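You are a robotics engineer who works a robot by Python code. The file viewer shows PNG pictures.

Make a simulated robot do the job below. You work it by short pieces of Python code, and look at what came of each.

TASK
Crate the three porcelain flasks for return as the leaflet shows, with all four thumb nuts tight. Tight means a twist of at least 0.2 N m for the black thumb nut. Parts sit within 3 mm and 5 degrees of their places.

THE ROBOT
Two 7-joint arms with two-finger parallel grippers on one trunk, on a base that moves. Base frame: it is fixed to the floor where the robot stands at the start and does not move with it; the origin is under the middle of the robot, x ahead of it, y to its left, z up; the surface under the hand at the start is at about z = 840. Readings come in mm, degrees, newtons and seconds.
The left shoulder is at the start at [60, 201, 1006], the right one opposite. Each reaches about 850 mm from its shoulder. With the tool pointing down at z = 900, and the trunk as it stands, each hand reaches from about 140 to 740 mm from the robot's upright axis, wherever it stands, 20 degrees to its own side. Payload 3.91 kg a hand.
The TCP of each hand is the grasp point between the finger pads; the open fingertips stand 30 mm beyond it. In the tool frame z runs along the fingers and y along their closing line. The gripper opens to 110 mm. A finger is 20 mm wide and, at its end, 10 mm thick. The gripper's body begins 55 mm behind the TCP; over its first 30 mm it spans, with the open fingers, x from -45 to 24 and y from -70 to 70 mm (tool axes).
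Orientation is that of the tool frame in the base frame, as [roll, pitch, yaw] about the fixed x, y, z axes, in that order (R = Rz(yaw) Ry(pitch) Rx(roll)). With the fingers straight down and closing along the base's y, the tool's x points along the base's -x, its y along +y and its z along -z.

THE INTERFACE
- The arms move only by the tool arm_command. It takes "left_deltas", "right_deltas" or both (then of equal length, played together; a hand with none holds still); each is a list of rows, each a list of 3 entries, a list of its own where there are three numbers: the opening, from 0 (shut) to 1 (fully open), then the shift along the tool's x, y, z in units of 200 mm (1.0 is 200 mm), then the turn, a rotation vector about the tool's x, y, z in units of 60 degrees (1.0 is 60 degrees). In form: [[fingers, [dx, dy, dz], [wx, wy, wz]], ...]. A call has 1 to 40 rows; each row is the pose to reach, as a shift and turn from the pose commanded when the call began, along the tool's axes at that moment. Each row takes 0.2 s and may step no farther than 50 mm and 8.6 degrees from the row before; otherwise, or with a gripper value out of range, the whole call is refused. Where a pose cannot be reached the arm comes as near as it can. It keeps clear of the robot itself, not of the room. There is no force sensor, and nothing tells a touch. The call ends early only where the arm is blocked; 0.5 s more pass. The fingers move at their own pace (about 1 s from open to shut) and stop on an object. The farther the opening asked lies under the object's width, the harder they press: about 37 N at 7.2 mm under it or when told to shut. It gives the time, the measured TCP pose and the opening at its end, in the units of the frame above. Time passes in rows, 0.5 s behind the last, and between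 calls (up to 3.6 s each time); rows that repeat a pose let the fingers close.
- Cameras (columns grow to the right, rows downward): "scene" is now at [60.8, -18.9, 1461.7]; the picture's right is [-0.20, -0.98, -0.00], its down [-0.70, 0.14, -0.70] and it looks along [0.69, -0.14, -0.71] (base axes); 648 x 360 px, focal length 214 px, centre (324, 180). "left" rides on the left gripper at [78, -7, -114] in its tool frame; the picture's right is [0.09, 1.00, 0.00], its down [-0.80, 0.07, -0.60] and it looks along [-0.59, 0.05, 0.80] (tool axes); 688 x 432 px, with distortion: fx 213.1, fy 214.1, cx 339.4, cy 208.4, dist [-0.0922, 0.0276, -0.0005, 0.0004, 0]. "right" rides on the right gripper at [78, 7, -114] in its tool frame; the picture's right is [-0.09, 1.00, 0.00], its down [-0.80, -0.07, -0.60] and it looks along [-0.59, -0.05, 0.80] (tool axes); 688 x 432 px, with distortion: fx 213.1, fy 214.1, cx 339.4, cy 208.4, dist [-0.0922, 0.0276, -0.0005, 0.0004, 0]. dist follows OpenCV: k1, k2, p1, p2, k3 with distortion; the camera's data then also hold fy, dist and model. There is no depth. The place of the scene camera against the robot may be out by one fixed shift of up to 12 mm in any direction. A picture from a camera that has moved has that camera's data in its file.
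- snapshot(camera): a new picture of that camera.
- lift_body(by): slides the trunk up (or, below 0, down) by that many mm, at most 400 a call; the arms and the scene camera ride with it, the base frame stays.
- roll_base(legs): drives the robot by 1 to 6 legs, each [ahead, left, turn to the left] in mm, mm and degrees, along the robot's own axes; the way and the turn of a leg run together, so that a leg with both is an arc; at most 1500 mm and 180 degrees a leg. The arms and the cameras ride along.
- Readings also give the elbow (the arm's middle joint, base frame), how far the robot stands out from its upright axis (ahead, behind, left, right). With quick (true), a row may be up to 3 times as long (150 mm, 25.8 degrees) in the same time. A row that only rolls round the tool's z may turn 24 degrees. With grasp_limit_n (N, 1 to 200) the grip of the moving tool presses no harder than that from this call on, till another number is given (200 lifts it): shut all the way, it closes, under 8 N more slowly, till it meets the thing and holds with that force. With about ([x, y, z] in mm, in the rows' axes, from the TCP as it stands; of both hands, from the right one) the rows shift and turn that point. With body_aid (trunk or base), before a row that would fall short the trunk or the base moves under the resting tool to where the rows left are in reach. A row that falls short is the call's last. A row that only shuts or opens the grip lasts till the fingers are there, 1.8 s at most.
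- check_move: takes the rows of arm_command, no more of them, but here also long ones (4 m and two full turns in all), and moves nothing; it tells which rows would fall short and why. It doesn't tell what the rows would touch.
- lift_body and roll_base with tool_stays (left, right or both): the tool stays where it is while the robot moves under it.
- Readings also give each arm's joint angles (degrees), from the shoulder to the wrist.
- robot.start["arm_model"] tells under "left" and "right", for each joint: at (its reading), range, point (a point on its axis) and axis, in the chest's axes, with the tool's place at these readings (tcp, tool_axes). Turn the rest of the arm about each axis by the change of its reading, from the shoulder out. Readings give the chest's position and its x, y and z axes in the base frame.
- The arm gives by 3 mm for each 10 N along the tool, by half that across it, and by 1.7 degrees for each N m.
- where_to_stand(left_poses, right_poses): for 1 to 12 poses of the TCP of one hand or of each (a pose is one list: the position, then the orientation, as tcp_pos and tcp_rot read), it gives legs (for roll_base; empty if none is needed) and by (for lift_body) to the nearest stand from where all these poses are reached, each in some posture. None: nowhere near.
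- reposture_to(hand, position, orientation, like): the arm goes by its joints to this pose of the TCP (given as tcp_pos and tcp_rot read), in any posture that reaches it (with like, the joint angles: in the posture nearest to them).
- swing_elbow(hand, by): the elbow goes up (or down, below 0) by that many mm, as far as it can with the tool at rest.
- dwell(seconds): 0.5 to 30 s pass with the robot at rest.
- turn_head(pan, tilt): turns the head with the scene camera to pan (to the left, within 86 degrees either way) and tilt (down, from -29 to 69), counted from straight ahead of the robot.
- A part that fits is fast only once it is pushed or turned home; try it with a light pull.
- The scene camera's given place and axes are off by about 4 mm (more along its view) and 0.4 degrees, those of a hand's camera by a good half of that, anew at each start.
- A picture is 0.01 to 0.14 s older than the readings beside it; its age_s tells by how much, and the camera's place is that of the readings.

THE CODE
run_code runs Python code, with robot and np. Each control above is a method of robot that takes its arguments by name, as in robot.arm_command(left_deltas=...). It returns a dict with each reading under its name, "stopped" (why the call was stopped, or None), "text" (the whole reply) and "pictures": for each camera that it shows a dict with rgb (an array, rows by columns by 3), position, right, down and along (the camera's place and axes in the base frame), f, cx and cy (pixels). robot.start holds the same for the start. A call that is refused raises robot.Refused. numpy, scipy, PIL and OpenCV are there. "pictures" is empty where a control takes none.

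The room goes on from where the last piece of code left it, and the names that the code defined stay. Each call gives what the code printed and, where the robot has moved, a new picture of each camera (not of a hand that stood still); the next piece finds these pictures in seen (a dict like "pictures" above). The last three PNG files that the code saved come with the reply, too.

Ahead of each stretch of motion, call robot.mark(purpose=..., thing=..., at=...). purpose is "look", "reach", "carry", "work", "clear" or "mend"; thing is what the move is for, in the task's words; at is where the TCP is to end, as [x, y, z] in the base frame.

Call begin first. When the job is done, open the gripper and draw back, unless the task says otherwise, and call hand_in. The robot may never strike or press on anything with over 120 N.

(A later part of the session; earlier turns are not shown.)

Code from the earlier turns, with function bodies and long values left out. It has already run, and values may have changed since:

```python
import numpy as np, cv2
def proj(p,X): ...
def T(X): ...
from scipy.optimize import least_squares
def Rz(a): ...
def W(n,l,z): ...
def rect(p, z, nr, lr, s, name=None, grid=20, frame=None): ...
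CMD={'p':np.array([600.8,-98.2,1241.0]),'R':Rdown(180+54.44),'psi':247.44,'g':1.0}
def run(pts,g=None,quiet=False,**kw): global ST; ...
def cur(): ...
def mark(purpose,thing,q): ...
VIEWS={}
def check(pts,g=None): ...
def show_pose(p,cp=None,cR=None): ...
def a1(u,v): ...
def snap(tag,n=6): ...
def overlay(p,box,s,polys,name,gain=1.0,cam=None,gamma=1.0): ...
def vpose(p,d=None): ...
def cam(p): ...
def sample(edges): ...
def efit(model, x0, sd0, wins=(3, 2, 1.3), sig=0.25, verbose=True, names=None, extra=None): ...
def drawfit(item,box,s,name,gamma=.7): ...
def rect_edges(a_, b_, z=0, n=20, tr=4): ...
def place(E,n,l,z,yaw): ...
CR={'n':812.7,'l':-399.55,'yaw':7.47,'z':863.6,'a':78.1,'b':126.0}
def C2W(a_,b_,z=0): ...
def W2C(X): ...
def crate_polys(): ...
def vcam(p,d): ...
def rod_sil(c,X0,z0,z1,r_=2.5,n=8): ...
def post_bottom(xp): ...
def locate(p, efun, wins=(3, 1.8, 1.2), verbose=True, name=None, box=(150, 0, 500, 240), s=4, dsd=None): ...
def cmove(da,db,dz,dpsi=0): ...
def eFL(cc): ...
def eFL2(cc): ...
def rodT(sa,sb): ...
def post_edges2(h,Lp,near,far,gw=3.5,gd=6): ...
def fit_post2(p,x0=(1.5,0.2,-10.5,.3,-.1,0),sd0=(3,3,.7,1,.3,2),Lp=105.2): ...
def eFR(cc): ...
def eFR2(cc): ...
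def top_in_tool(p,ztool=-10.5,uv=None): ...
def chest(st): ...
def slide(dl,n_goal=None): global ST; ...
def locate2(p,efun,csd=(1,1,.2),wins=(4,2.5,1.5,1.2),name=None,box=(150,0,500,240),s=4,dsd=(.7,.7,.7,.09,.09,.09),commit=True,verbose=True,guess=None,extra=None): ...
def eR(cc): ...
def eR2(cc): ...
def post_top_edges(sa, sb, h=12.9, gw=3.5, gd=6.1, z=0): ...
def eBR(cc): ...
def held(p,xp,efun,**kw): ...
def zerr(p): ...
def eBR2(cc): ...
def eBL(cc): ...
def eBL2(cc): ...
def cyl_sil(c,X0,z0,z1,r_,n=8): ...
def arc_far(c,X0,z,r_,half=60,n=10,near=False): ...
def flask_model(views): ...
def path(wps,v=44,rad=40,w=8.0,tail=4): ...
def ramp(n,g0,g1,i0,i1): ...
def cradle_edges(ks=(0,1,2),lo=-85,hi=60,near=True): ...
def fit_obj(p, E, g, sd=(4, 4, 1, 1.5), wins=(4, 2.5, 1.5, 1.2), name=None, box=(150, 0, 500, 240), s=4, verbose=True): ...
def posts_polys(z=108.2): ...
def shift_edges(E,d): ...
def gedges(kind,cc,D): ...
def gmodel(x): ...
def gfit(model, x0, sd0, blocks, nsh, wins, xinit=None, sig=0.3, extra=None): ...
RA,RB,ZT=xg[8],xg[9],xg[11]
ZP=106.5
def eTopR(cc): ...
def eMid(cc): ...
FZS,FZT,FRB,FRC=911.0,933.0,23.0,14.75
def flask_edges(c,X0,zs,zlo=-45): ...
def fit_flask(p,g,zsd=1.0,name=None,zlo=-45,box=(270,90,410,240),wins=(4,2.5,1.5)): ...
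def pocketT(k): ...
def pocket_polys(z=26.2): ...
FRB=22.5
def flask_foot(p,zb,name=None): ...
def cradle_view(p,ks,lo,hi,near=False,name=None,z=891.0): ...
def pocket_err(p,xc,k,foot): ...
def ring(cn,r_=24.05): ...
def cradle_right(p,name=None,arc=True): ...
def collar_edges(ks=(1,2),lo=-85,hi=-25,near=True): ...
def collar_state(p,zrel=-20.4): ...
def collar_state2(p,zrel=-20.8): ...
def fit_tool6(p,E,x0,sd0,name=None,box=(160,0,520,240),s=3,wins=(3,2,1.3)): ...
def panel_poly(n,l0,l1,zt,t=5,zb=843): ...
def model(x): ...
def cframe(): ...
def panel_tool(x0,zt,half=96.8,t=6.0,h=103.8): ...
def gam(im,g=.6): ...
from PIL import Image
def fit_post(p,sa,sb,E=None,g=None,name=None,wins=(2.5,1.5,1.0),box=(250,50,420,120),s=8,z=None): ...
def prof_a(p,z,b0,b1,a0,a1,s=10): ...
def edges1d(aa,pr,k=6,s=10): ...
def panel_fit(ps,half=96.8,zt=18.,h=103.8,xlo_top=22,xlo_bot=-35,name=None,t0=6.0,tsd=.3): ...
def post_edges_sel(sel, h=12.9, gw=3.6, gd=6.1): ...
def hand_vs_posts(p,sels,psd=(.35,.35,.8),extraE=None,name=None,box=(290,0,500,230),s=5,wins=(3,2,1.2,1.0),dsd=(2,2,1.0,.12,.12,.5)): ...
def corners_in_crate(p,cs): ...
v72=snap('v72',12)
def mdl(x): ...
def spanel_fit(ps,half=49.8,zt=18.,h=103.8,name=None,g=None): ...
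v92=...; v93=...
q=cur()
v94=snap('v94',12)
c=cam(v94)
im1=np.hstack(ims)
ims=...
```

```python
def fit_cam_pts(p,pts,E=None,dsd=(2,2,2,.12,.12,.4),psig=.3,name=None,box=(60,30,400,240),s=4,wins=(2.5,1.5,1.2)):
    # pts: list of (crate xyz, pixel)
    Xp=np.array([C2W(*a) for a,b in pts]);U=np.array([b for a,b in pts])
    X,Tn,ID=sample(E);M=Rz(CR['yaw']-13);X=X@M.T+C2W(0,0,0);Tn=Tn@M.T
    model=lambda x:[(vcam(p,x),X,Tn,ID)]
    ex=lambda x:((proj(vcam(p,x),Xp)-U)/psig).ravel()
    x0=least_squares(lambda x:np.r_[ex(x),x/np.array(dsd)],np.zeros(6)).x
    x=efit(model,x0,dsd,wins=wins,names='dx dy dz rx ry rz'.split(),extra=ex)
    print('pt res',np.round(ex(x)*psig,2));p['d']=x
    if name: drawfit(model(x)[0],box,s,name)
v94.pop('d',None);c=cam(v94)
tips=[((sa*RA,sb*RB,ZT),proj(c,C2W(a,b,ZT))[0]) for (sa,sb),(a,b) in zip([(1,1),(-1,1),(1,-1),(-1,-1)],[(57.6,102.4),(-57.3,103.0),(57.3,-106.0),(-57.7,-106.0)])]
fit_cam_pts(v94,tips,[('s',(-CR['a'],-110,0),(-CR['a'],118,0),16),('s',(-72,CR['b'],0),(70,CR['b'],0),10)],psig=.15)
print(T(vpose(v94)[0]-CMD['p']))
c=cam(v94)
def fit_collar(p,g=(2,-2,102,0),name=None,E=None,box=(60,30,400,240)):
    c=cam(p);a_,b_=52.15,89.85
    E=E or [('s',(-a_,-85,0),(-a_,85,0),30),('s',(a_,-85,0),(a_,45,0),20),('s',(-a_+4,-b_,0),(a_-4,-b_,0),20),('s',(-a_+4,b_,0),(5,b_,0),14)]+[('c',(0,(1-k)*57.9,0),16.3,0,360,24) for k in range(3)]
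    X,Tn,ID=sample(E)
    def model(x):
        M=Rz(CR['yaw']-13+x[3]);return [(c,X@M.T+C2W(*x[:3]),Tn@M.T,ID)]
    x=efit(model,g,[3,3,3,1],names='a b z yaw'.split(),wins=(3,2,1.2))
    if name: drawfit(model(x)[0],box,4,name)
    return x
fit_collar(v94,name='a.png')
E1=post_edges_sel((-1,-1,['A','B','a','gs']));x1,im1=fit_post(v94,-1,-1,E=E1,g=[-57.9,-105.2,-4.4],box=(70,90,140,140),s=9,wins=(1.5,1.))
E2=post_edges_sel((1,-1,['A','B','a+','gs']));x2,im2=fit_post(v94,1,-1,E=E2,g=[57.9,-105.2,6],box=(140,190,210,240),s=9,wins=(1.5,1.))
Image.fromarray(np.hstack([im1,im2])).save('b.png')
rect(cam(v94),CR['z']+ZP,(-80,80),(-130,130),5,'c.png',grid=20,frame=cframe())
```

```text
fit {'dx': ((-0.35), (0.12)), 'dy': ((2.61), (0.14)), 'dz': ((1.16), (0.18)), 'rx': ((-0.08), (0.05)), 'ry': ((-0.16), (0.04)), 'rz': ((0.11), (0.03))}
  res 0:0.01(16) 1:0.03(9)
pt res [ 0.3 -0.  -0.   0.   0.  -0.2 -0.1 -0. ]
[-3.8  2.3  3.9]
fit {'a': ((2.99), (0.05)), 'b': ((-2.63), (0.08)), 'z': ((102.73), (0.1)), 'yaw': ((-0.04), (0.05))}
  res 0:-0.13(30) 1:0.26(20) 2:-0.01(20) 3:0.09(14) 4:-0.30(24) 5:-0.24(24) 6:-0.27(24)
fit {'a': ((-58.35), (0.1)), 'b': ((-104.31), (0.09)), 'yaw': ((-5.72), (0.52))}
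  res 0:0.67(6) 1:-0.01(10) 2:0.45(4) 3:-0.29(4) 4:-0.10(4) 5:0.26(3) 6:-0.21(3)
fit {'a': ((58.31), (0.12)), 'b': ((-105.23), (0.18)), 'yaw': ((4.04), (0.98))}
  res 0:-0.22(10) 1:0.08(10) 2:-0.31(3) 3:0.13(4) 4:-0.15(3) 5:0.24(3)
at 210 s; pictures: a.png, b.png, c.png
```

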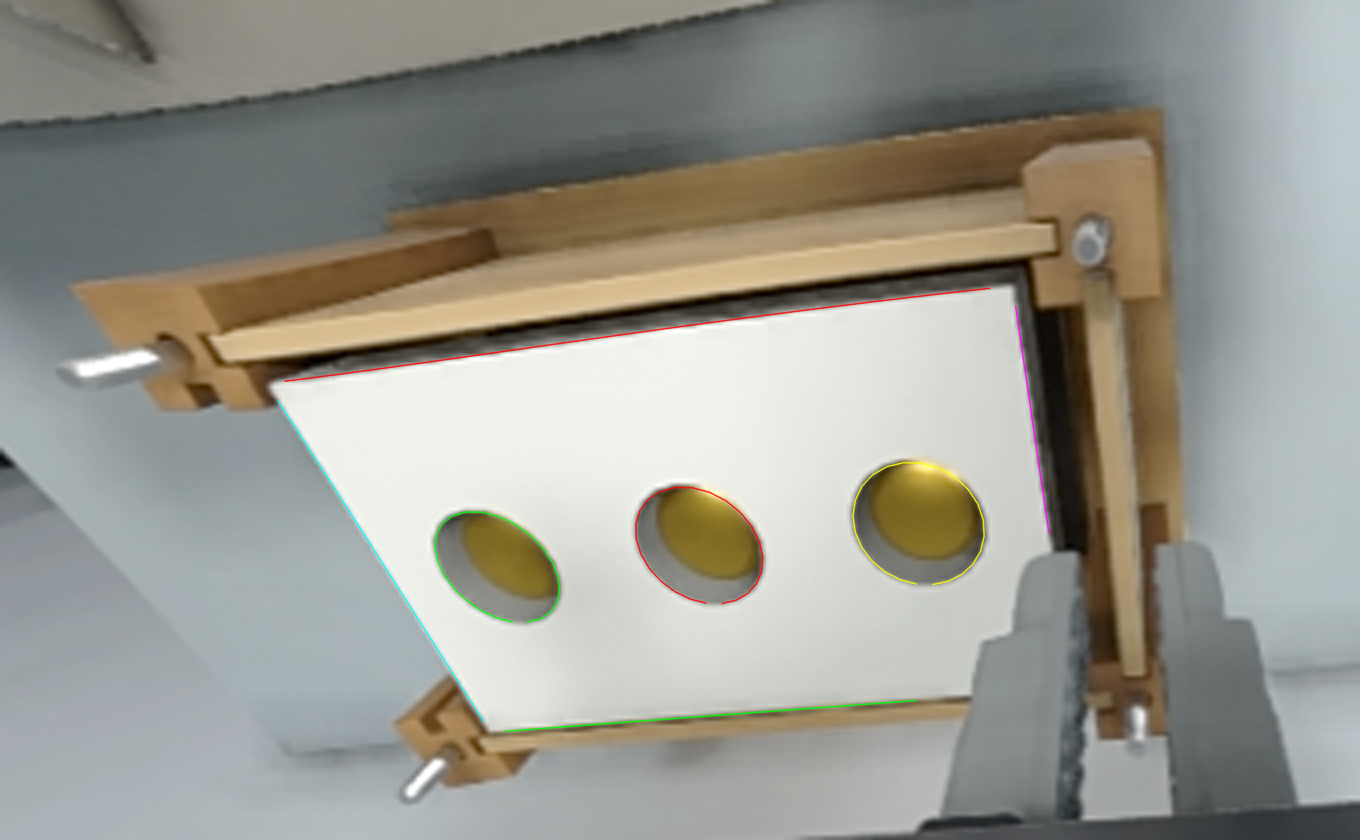

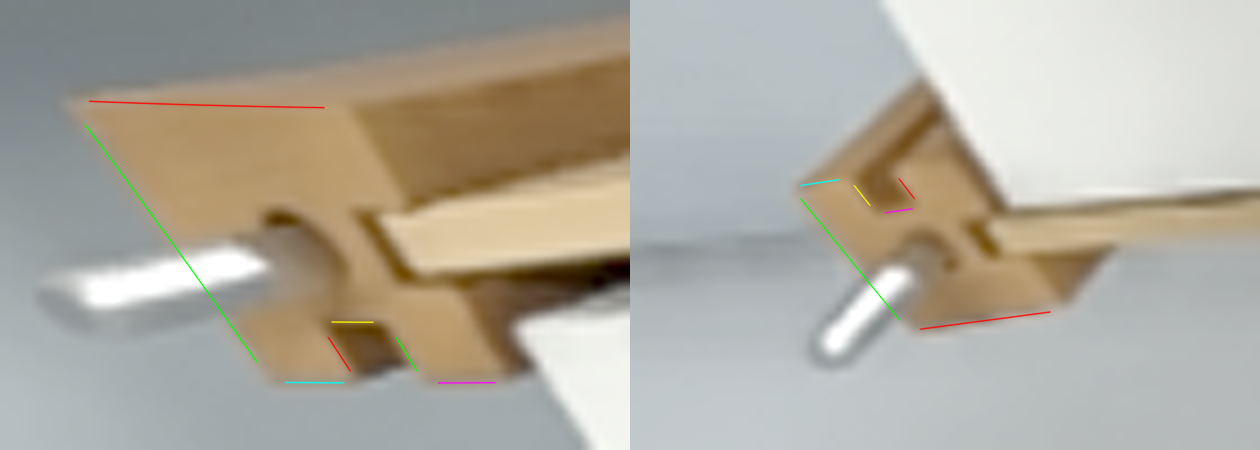

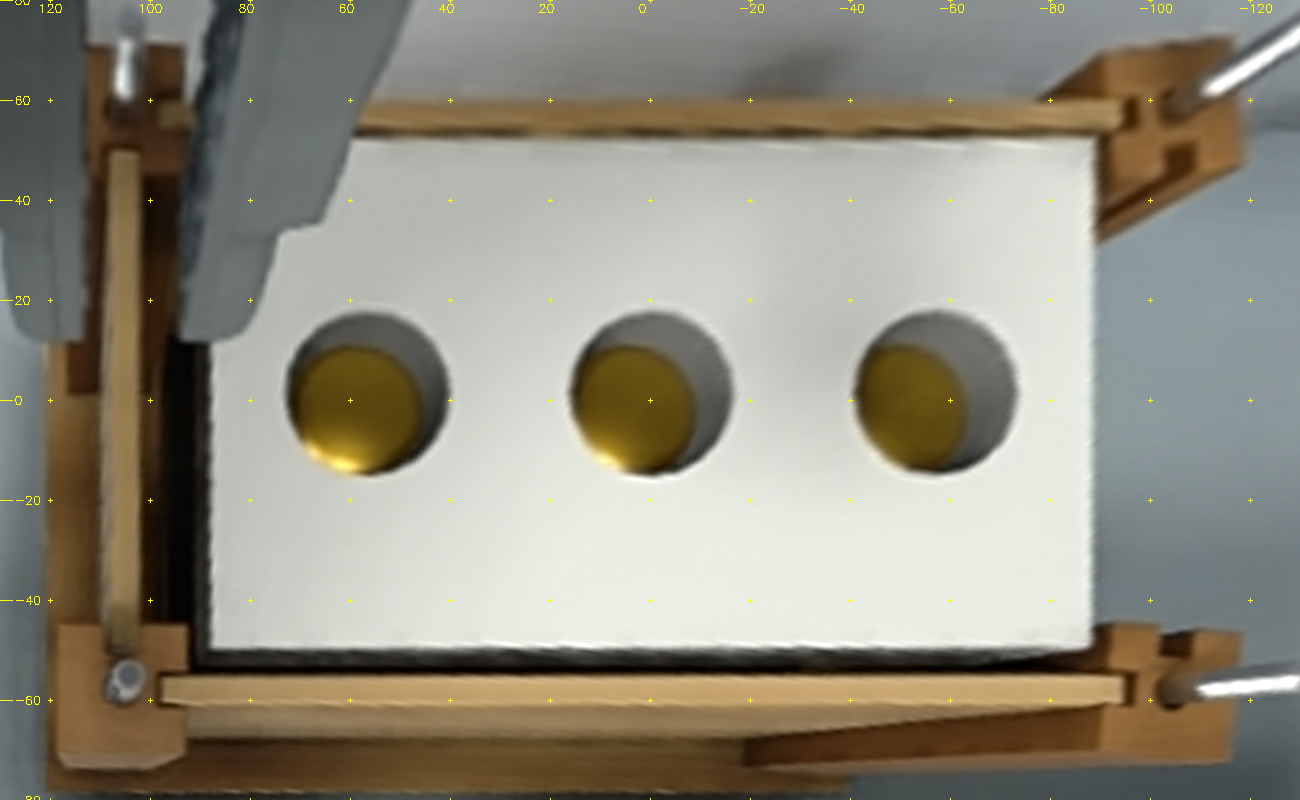

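```python
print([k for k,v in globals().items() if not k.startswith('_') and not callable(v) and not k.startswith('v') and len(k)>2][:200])
for t in ['v70','v76','v77','v83','v84','v85','v88']:
    p=VIEWS[t]
Image.fromarray(np.vstack([np.hstack([overlay(VIEWS[t],(120,0,400,240),2,[],None,gamma=.8) for t in ['v84','v85']]),np.hstack([overlay(VIEWS[t],(260,0,540,240),2,[],None,gamma=.8) for t in ['v76','v77']])])).save('a.png')
Image.fromarray(np.vstack([np.hstack([overlay(VIEWS[t],(180,0,500,240),2,[],None,gamma=.8) for t in ts]) for ts in [['v61','v62'],['v63','v65']]])).save('b.png')
```

```text
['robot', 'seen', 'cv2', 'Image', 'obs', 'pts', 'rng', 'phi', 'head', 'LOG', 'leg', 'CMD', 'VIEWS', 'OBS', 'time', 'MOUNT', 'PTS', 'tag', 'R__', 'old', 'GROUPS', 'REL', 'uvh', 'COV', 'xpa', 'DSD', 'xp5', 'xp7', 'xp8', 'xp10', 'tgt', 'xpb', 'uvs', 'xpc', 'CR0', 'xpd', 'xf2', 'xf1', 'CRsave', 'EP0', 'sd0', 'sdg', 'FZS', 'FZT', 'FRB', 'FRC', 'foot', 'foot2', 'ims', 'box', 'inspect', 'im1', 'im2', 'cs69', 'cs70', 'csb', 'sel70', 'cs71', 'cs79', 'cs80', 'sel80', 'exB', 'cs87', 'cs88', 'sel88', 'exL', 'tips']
at 210 s; pictures: a.png, b.png
```

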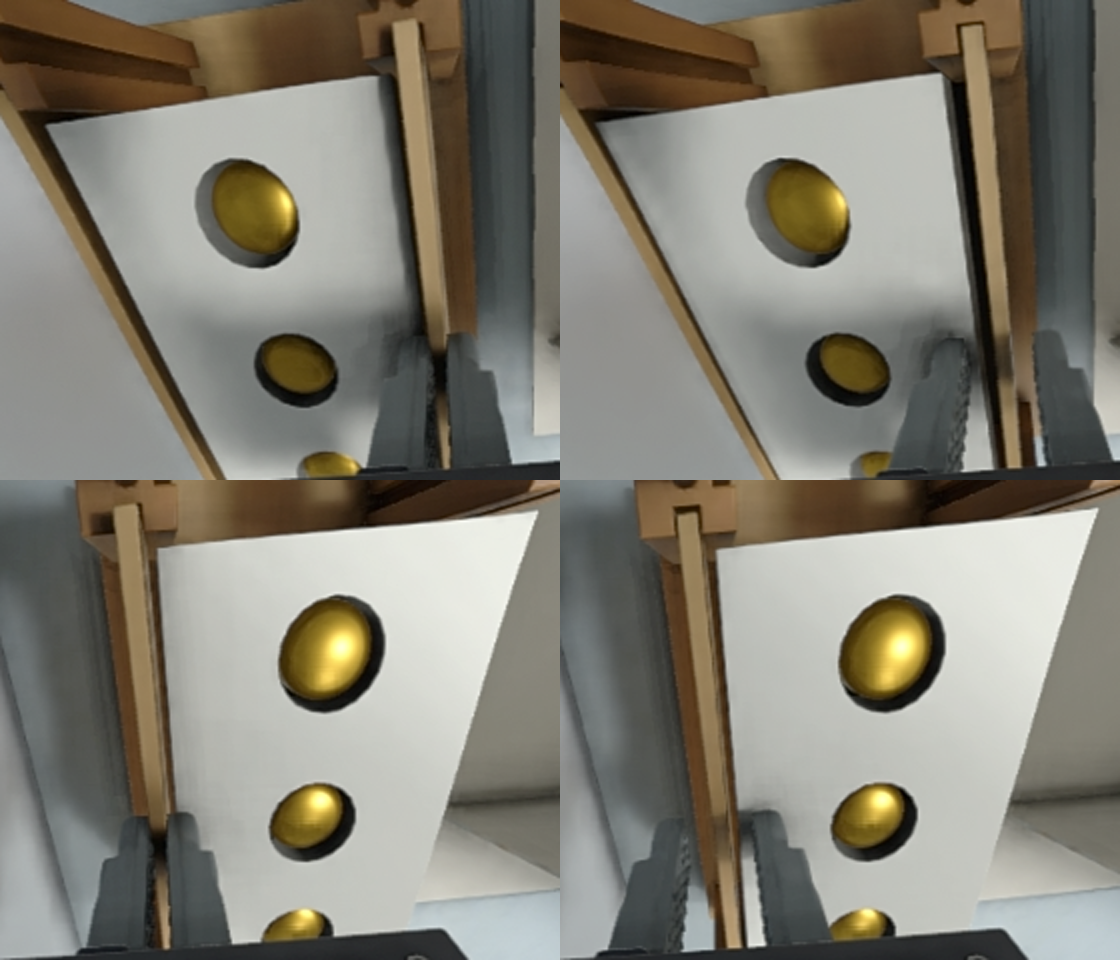

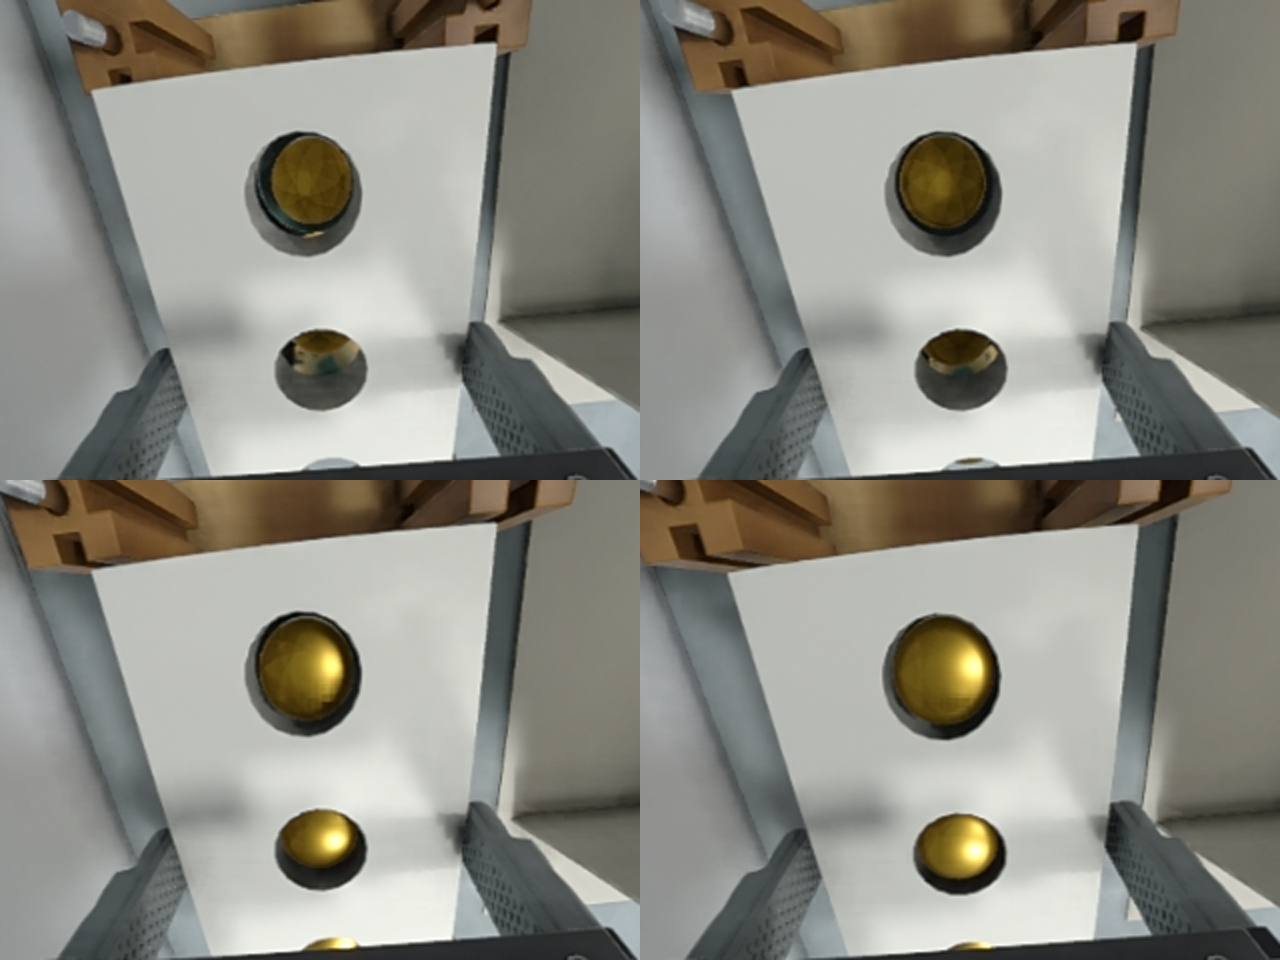

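```python
print(FZS,FZT,FRB,FRC)
# caps in the newest view: far rim of each cap (the part not hidden by the hole's near edge)
def caps(p,z,arc,ks=(0,1,2),g=(1,-1),r0=None,name=None,box=(60,30,400,240)):
    c=cam(p);out=[];ims=[]
    for k in ks:
        def model(x):
            X,Tn,ID=sample([('c',(0,0,0),r0,arc[0],arc[1],24)]);M=Rz(CR['yaw']-13)
            return [(c,X@M.T+C2W(x[0],x[1],z),Tn@M.T,ID)]
        x=efit(model,[g[0],g[1]+(1-k)*57.9],[3,3],wins=(3,2,1.2),verbose=False);out.append(x-[0,(1-k)*57.9]);ims.append(model(x)[0][1])
    print('caps off their places',np.round(out,2).tolist())
    if name: overlay(c,box,4,ims,name,gamma=.7)
zc=(FZT-CR['z']) if FZT>500 else FZT
print(zc)
for z in (zc,):
    rect(cam(v94),CR['z']+z,(-30,30),(-90,90),8,'a.png',grid=10,frame=cframe())
    rect(cam(v72),CR['z']+z,(-30,30),(-90,90),8,'b.png',grid=10,frame=cframe())
```

```text
911.0 933.0 22.5 14.75
67.95606353419885
at 210 s; pictures: a.png, b.png
```

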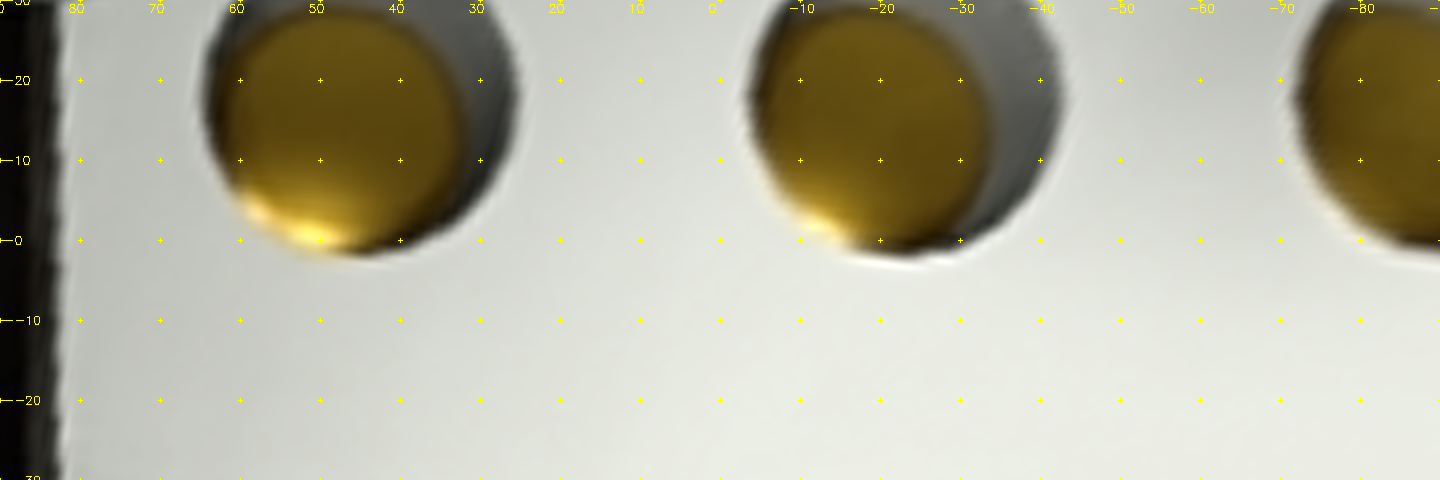

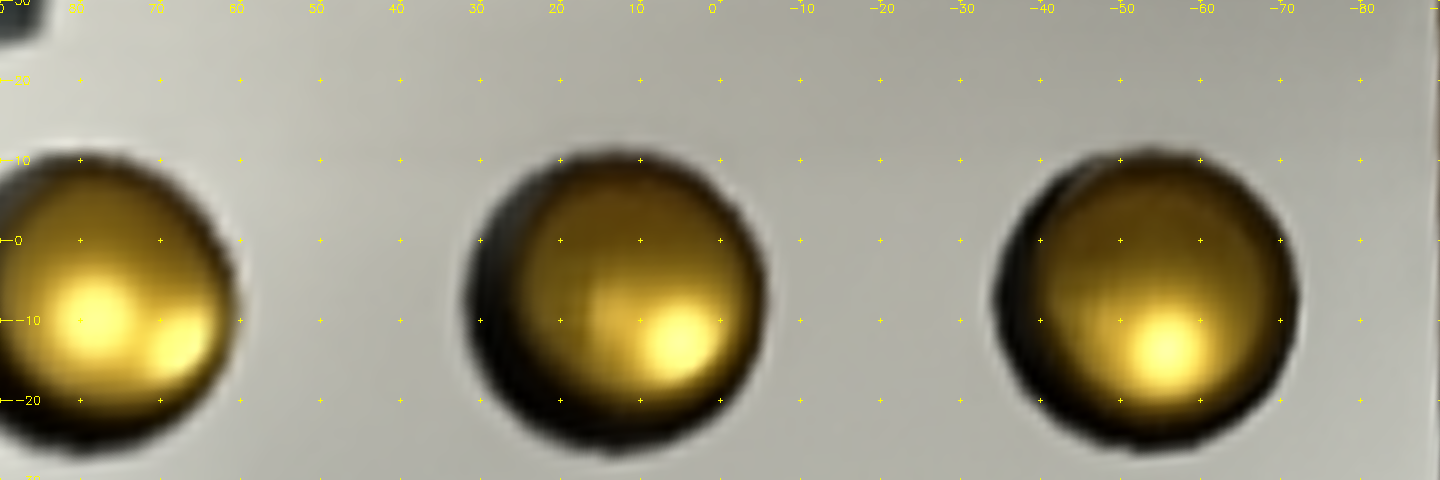

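```python
def caps3(p,arc,g=(0,0,98),name=None,box=(60,30,400,240),r0=14.75,zsd=4):
    c=cam(p);X,Tn,ID=sample([('c',(0,(1-k)*57.9,0),r0,arc[0],arc[1],24) for k in range(3)]);M=Rz(CR['yaw']-13)
    model=lambda x:[(c,X@M.T+C2W(*x),Tn@M.T,ID)]
    x=efit(model,g,[3,3,zsd],wins=(2.5,1.5,1.2),names='a b z'.split())
    if name: drawfit(model(x)[0],box,4,name)
    return x
caps3(v94,(-110,20),g=(1.5,-1,97.5),name='a.png')
Ec=[('s',(-52.15,-85,0),(-52.15,85,0),30),('s',(-48,-89.85,0),(45,-89.85,0),20),('s',(-48,89.85,0),(10,89.85,0),14)]+[('c',(0,(1-k)*57.9,0),16.3,0,360,24) for k in range(3)]
fit_collar(v72,g=(0,0,102.5),E=Ec)
caps3(v72,(60,200),g=(0,0,97.5),name='b.png',box=(300,20,500,220))
```

```text
fit {'a': ((2.07), (0.14)), 'b': ((-2.03), (0.19)), 'z': ((94.59), (0.28))}
  res 0:0.01(24) 1:-0.09(24) 2:0.05(23)
Traceback (most recent call last):
  File "code137", line 10, in <module>
    fit_collar(v72,g=(0,0,102.5),E=Ec)
    ~~~~~~~~~~^^^^^^^^^^^^^^^^^^^^^^^^
  File "code134", line 23, in fit_collar
    x=efit(model,g,[3,3,3,1],names='a b z yaw'.split(),wins=(3,2,1.2))
  File "code23", line 33, in efit
    M=[edge_meas(c,X,Tn,win) for c,X,Tn,ID in model(x)]
                                              ~~~~~^^^
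  File "code134", line 22, in model
    M=Rz(CR['yaw']-13+x[3]);return [(c,X@M.T+C2W(*x[:3]),Tn@M.T,ID)]
                      ~^^^
IndexError: index 3 is out of bounds for axis 0 with size 3
at 210 s; pictures: a.png
```

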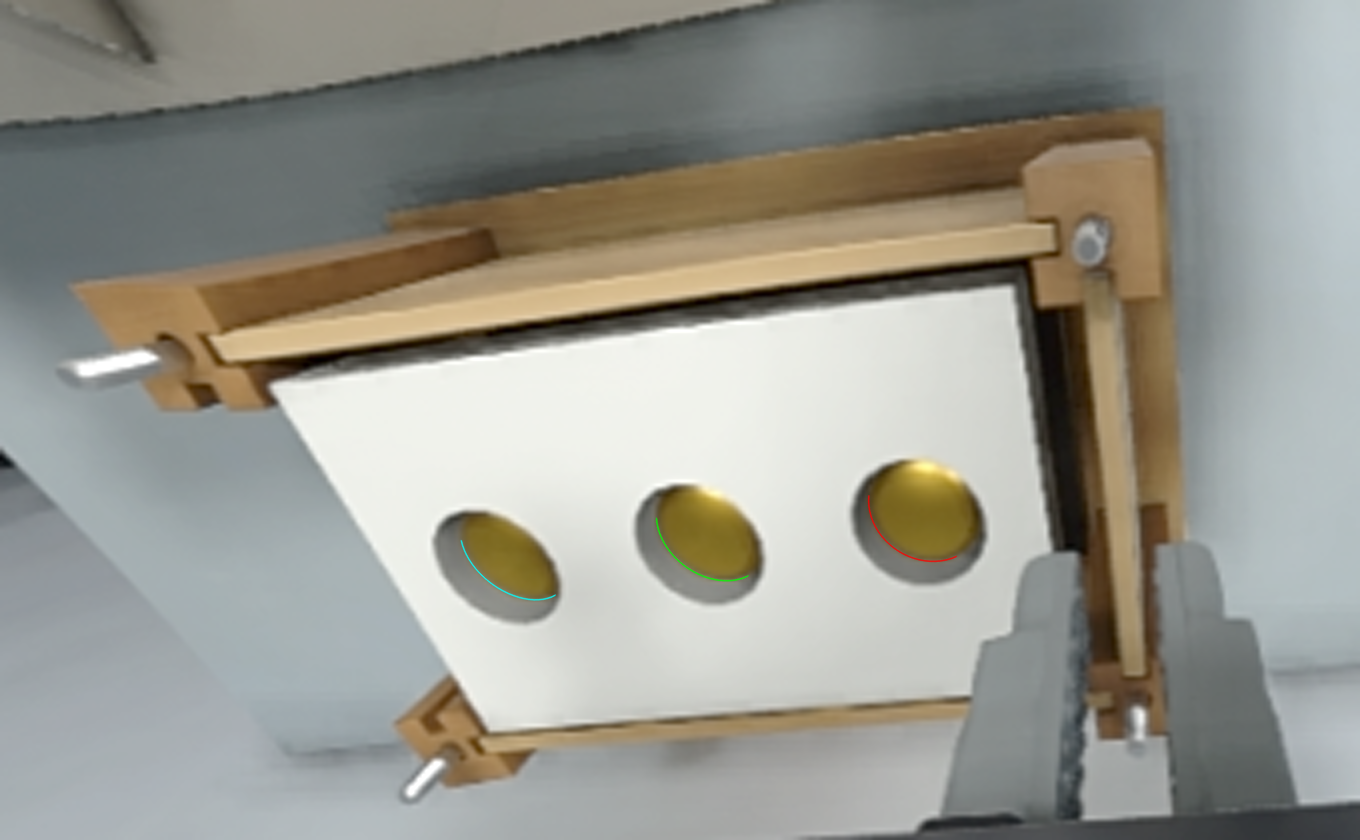

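```python
mark('mend','white collar',(797,-382.6,991))
pts=path([(796,-370,1040,179.8),(797,-382.6,1006,179.8)],rad=20,v=30,tail=2);print(len(pts),check(pts)[:100])
run(pts,g=ramp(len(pts),.2,.435,0,3))
v95=snap('v95',12)
overlay(v95,(100,20,580,260),3,posts_polys(ZP),'a.png',cam=cam(v95),gamma=.8)
c=cam(v95)
ims=[gam(rect(c,CR['z']+ZT,(sa*58-12,sa*58+12),(sb*105-12,sb*105+12),15,None,grid=5,frame=cframe()),.9) for sa,sb in[(1,1),(-1,1),(1,-1),(-1,-1)]]
Image.fromarray(np.hstack(ims)).save('b.png')
```

```text
6 every row is in reach
t 211.4 stopped None cmd [ 797.  -382.6 1006. ] 179.8 meas-cmd [-5.3  1.4  3.9] rot [0.3, -0.3, -0.1] w 48.2 
  q [69.9, 46.8, -69.6, 65.0, 55.5, 77.5, -61.6] elbow [ 647.3 -116.1 1283.3] chest z 1144.7
at 211 s; pictures: scene, right, a.png, b.png
```

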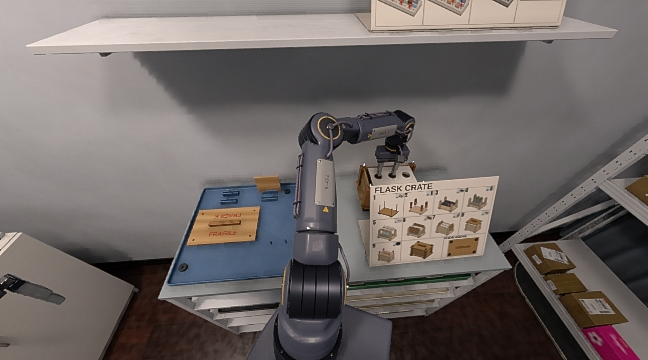

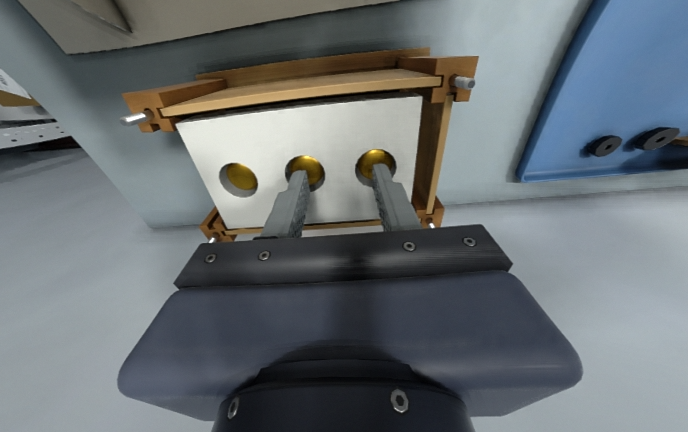

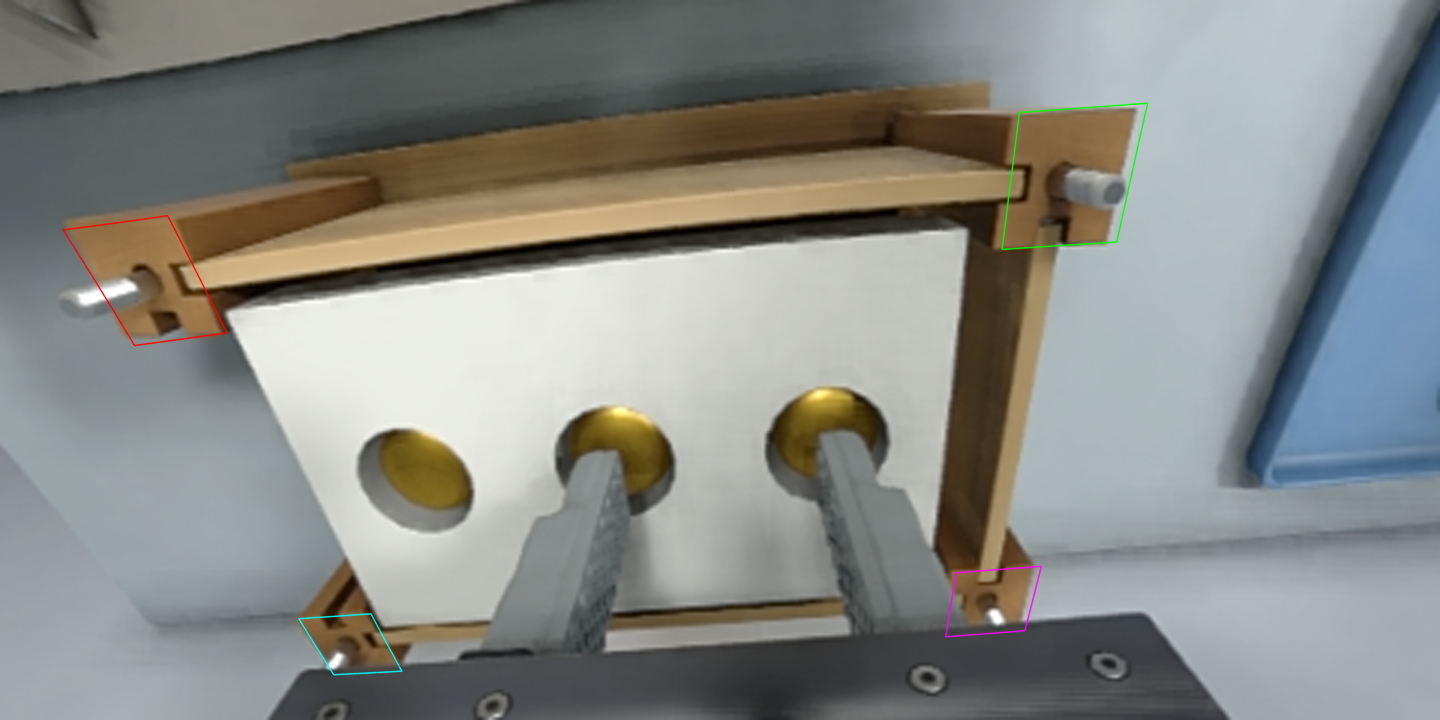

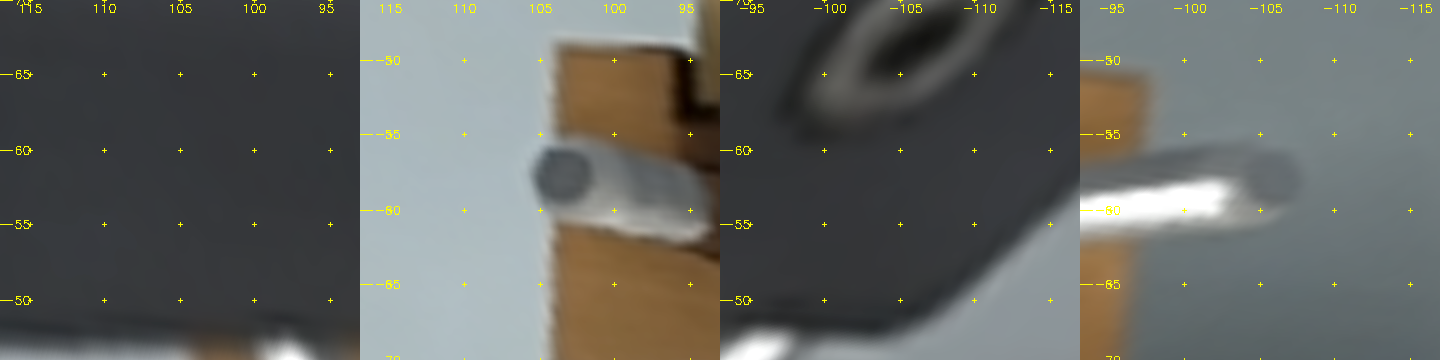

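```python
def cam_front(p,d0=None,name=None):
    E=[('c',(-RA,RB,ZT),1.95,0,360,16),('c',(-RA,-RB,ZT),1.95,0,360,16),('s',(-CR['a'],-118,0),(-CR['a'],118,0),24),('s',(-76,CR['b'],0),(-68,CR['b'],0),4),('s',(-76,-CR['b'],0),(-71,-CR['b'],0),3)]
    X,Tn,ID=sample(E);M=Rz(CR['yaw']-13);X=X@M.T+C2W(0,0,0);Tn=Tn@M.T
    model=lambda x:[(vcam(p,x),X,Tn,ID)]
    d0=np.zeros(6) if d0 is None else np.array(d0)
    x=efit(model,d0,(2,2,2,.12,.12,.4),wins=(2.5,1.5,1.2),names='dx dy dz rx ry rz'.split());p['d']=x
    if name: drawfit(model(x)[0],(100,20,500,160),3,name)
    print('tcp in crate',np.round(W2C(vpose(p)[0]),2).tolist(),'tcp-cmd',T(vpose(p)[0]-CMD['p']))
Ecol=[('s',(-52.15,-85,0),(-52.15,85,0),30),('s',(-48,-89.85,0),(45,-89.85,0),20),('s',(-48,89.85,0),(20,89.85,0),14),('c',(0,-57.9,0),16.3,0,360,24),('c',(0,0,0),16.3,100,260,12),('c',(0,57.9,0),16.3,100,260,12)]
cam_front(v95,d0=np.r_[W(0,1.5,0),0,0,0]+[0,0,.7,0,0,0],name='a.png')
xc=fit_collar(v95,g=(3,-2.6,102.7,0),E=Ecol,name='b.png',box=(140,60,480,250))
```

```text
fit {'dx': ((0.04), (0.06)), 'dy': ((1.31), (0.12)), 'dz': ((1.03), (0.1)), 'rx': ((0.03), (0.07)), 'ry': ((-0.2), (0.04)), 'rz': ((0.06), (0.02))}
  res 0:-0.00(16) 1:0.04(14) 2:0.01(24) 3:-0.09(4) 4:0.16(2)
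tcp in crate [2.17, 26.66, 146.09] tcp-cmd [-4.   2.7  5.1]
fit {'a': ((3.0), (0.04)), 'b': ((-2.78), (0.04)), 'z': ((102.74), (0.08)), 'yaw': ((0.05), (0.04))}
  res 0:-0.20(30) 1:0.05(20) 2:0.04(14) 3:-0.30(24) 4:-0.52(11) 5:-0.58(12)
at 211 s; pictures: a.png, b.png
```

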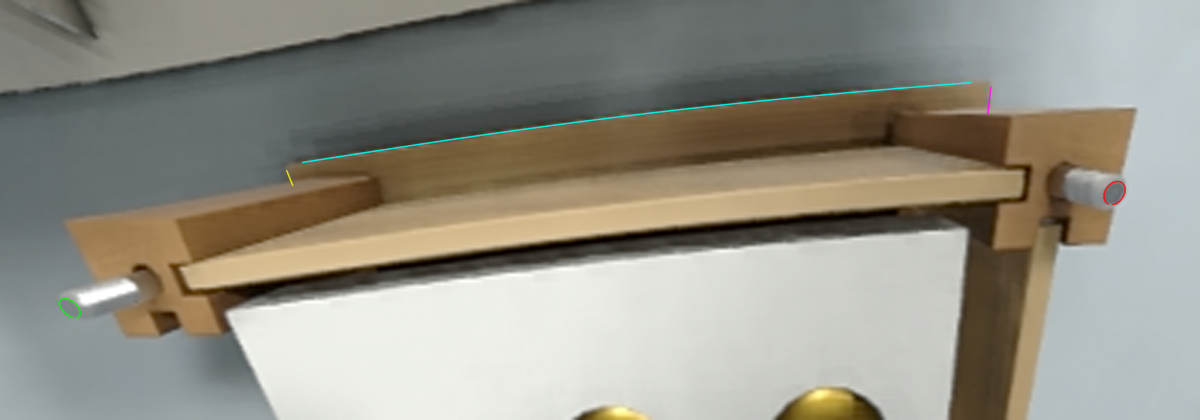

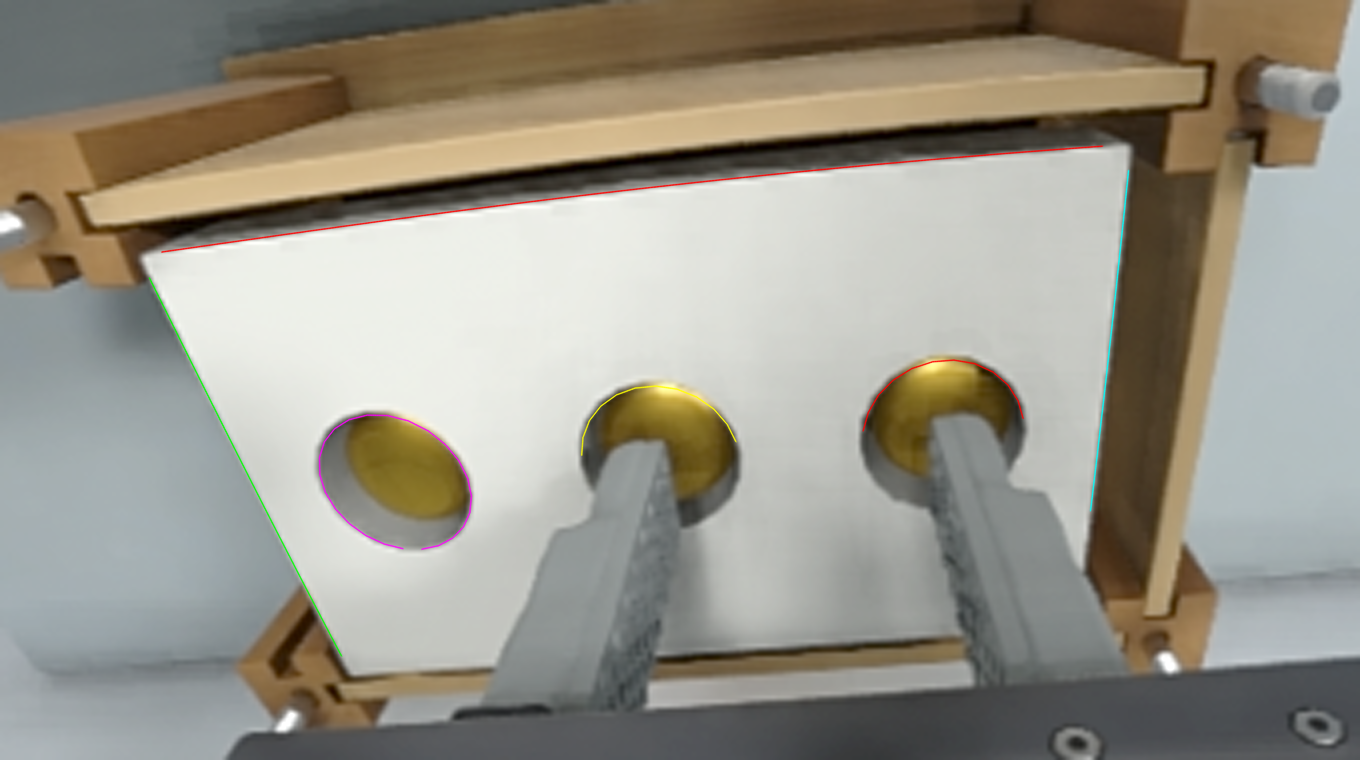

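```python
q=cur();tgt=np.array([q[0]+.3,q[1]-.2,q[2]-15.5,q[3]])
pts=path([tgt],v=10,tail=1)
run(pts+[tgt],g=[.42]*len(pts)+[0.2],grasp_limit_n=12)
v96=snap('v96',12)
cam_front(v96,d0=v95['d'])
xc=fit_collar(v96,g=(3,-2.6,102.7,0),E=Ecol[:4],name='b.png',box=(120,60,480,250))
```

```text
t 214.1 stopped None cmd [ 797.3 -382.8  990.5] 179.8 meas-cmd [-1.9  0.5  5.2] rot [0.0, 0.1, -0.1] w 24.4 
  q [70.3, 48.9, -69.9, 65.0, 58.0, 76.7, -62.4] elbow [ 651.4 -112.5 1275.5] chest z 1145.8
fit {'dx': ((-0.37), (0.09)), 'dy': ((0.41), (0.18)), 'dz': ((1.4), (0.13)), 'rx': ((0.24), (0.1)), 'ry': ((-0.05), (0.05)), 'rz': ((0.21), (0.04))}
  res 0:0.01(13) 1:0.31(15) 2:-0.02(24) 3:-0.23(3) 4:-0.60(1)
tcp in crate [4.53, 24.73, 132.16] tcp-cmd [-2.   0.9  6.7]
fit {'a': ((3.58), (0.03)), 'b': ((-4.01), (0.04)), 'z': ((104.48), (0.06)), 'yaw': ((0.2), (0.03))}
  res 0:-0.03(30) 1:0.07(20) 2:0.05(14) 3:-0.24(24)
at 214 s; pictures: scene, right, b.png
```

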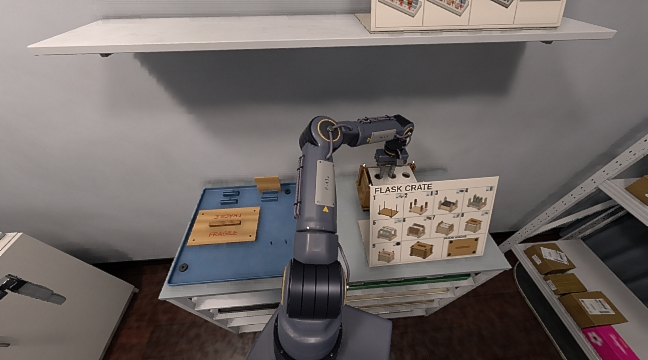

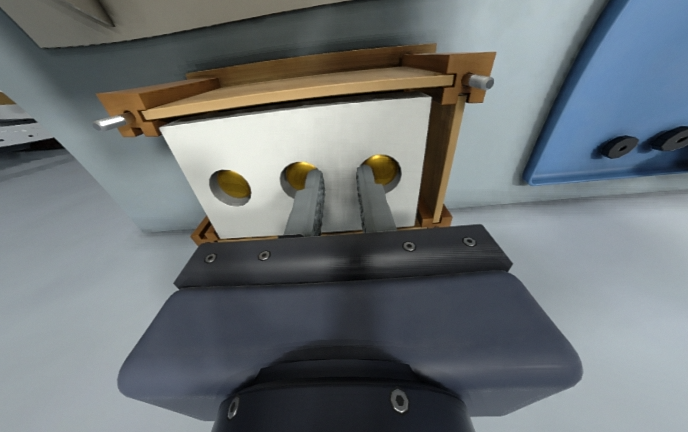

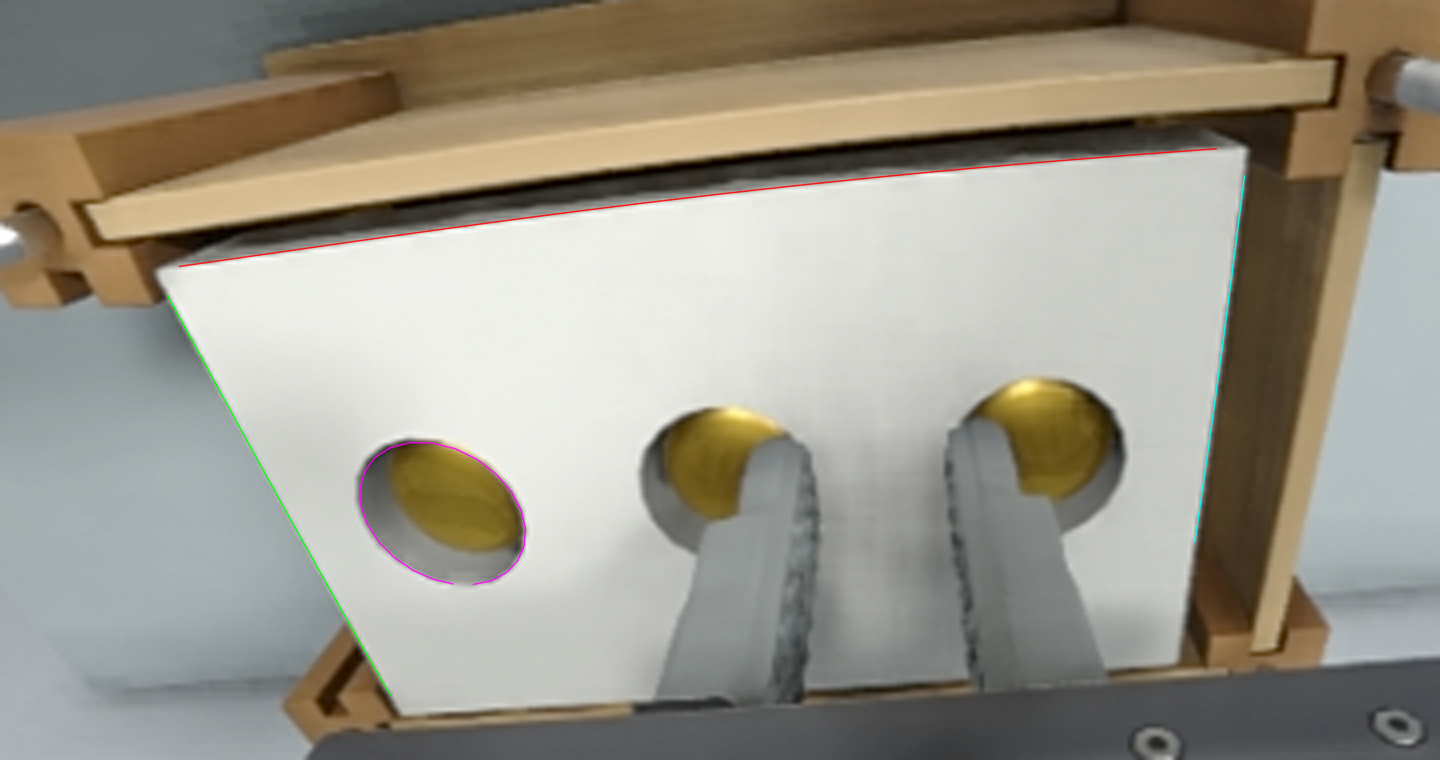

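```python
def joint_collar(p,g=(3,-2.7,0),d0=None,name='b.png',zsd=.3,E=None):
    E1=[('c',(-RA,RB,ZT),1.95,0,360,16),('c',(-RA,-RB,ZT),1.95,0,360,16),('s',(-CR['a'],-118,0),(-CR['a'],118,0),24),('s',(-76,CR['b'],0),(-68,CR['b'],0),4),('s',(-76,-CR['b'],0),(-71,-CR['b'],0),3)]
    X1,T1,I1=sample(E1);M=Rz(CR['yaw']-13);X1=X1@M.T+C2W(0,0,0);T1=T1@M.T
    X2,T2,I2=sample(E or Ecol[:4])
    def model(x):
        M=Rz(CR['yaw']-13+x[9]);return [(vcam(p,x[:6]),np.vstack([X1,X2@M.T+C2W(*x[6:9])]),np.vstack([T1,T2@M.T]),np.r_[I1,I2+I1.max()+1])]
    # start: the camera that puts the collar at the guess
    c0=lambda x:[(vcam(p,x),X2@Rz(CR['yaw']-13+g[2]).T+C2W(g[0],g[1],102.7),T2@Rz(CR['yaw']-13+g[2]).T,I2)]
    d=efit(c0,np.zeros(6) if d0 is None else d0,(2,2,2,.05,.05,.3),wins=(4,2.5,1.5),verbose=False)
    x=efit(model,np.r_[d,g[0],g[1],102.7,g[2]],(2,2,2,.1,.1,.4,3,3,zsd,1),wins=(3,2,1.5,1.2),names='dx dy dz rx ry rz a b z yaw'.split());p['d']=x[:6]
    if name: drawfit(model(x)[0],(80,30,520,250),3,name)
    print('tcp in crate',np.round(W2C(vpose(p)[0]),2).tolist(),'tcp-cmd',T(vpose(p)[0]-CMD['p']));return x[6:]
xc=joint_collar(v96,d0=v95['d']*[1,1,0,1,1,1])
```

```text
fit {'dx': ((-0.8), (0.05)), 'dy': ((1.73), (0.1)), 'dz': ((-0.27), (0.09)), 'rx': ((-0.02), (0.06)), 'ry': ((-0.3), (0.03)), 'rz': ((0.01), (0.02)), 'a': ((2.87), (0.05)), 'b': ((-3.08), (0.07)), 'z': ((102.99), (0.09)), 'yaw': ((0.04), (0.04))}
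  res 0:0.02(15) 1:0.08(15) 2:0.09(24) 3:-0.04(4) 4:0.16(2) 5:-0.03(30) 6:0.04(20) 7:0.07(14) 8:-0.34(24)
tcp in crate [3.82, 25.92, 130.49] tcp-cmd [-2.7  2.1  5. ]
at 214 s; pictures: b.png
```

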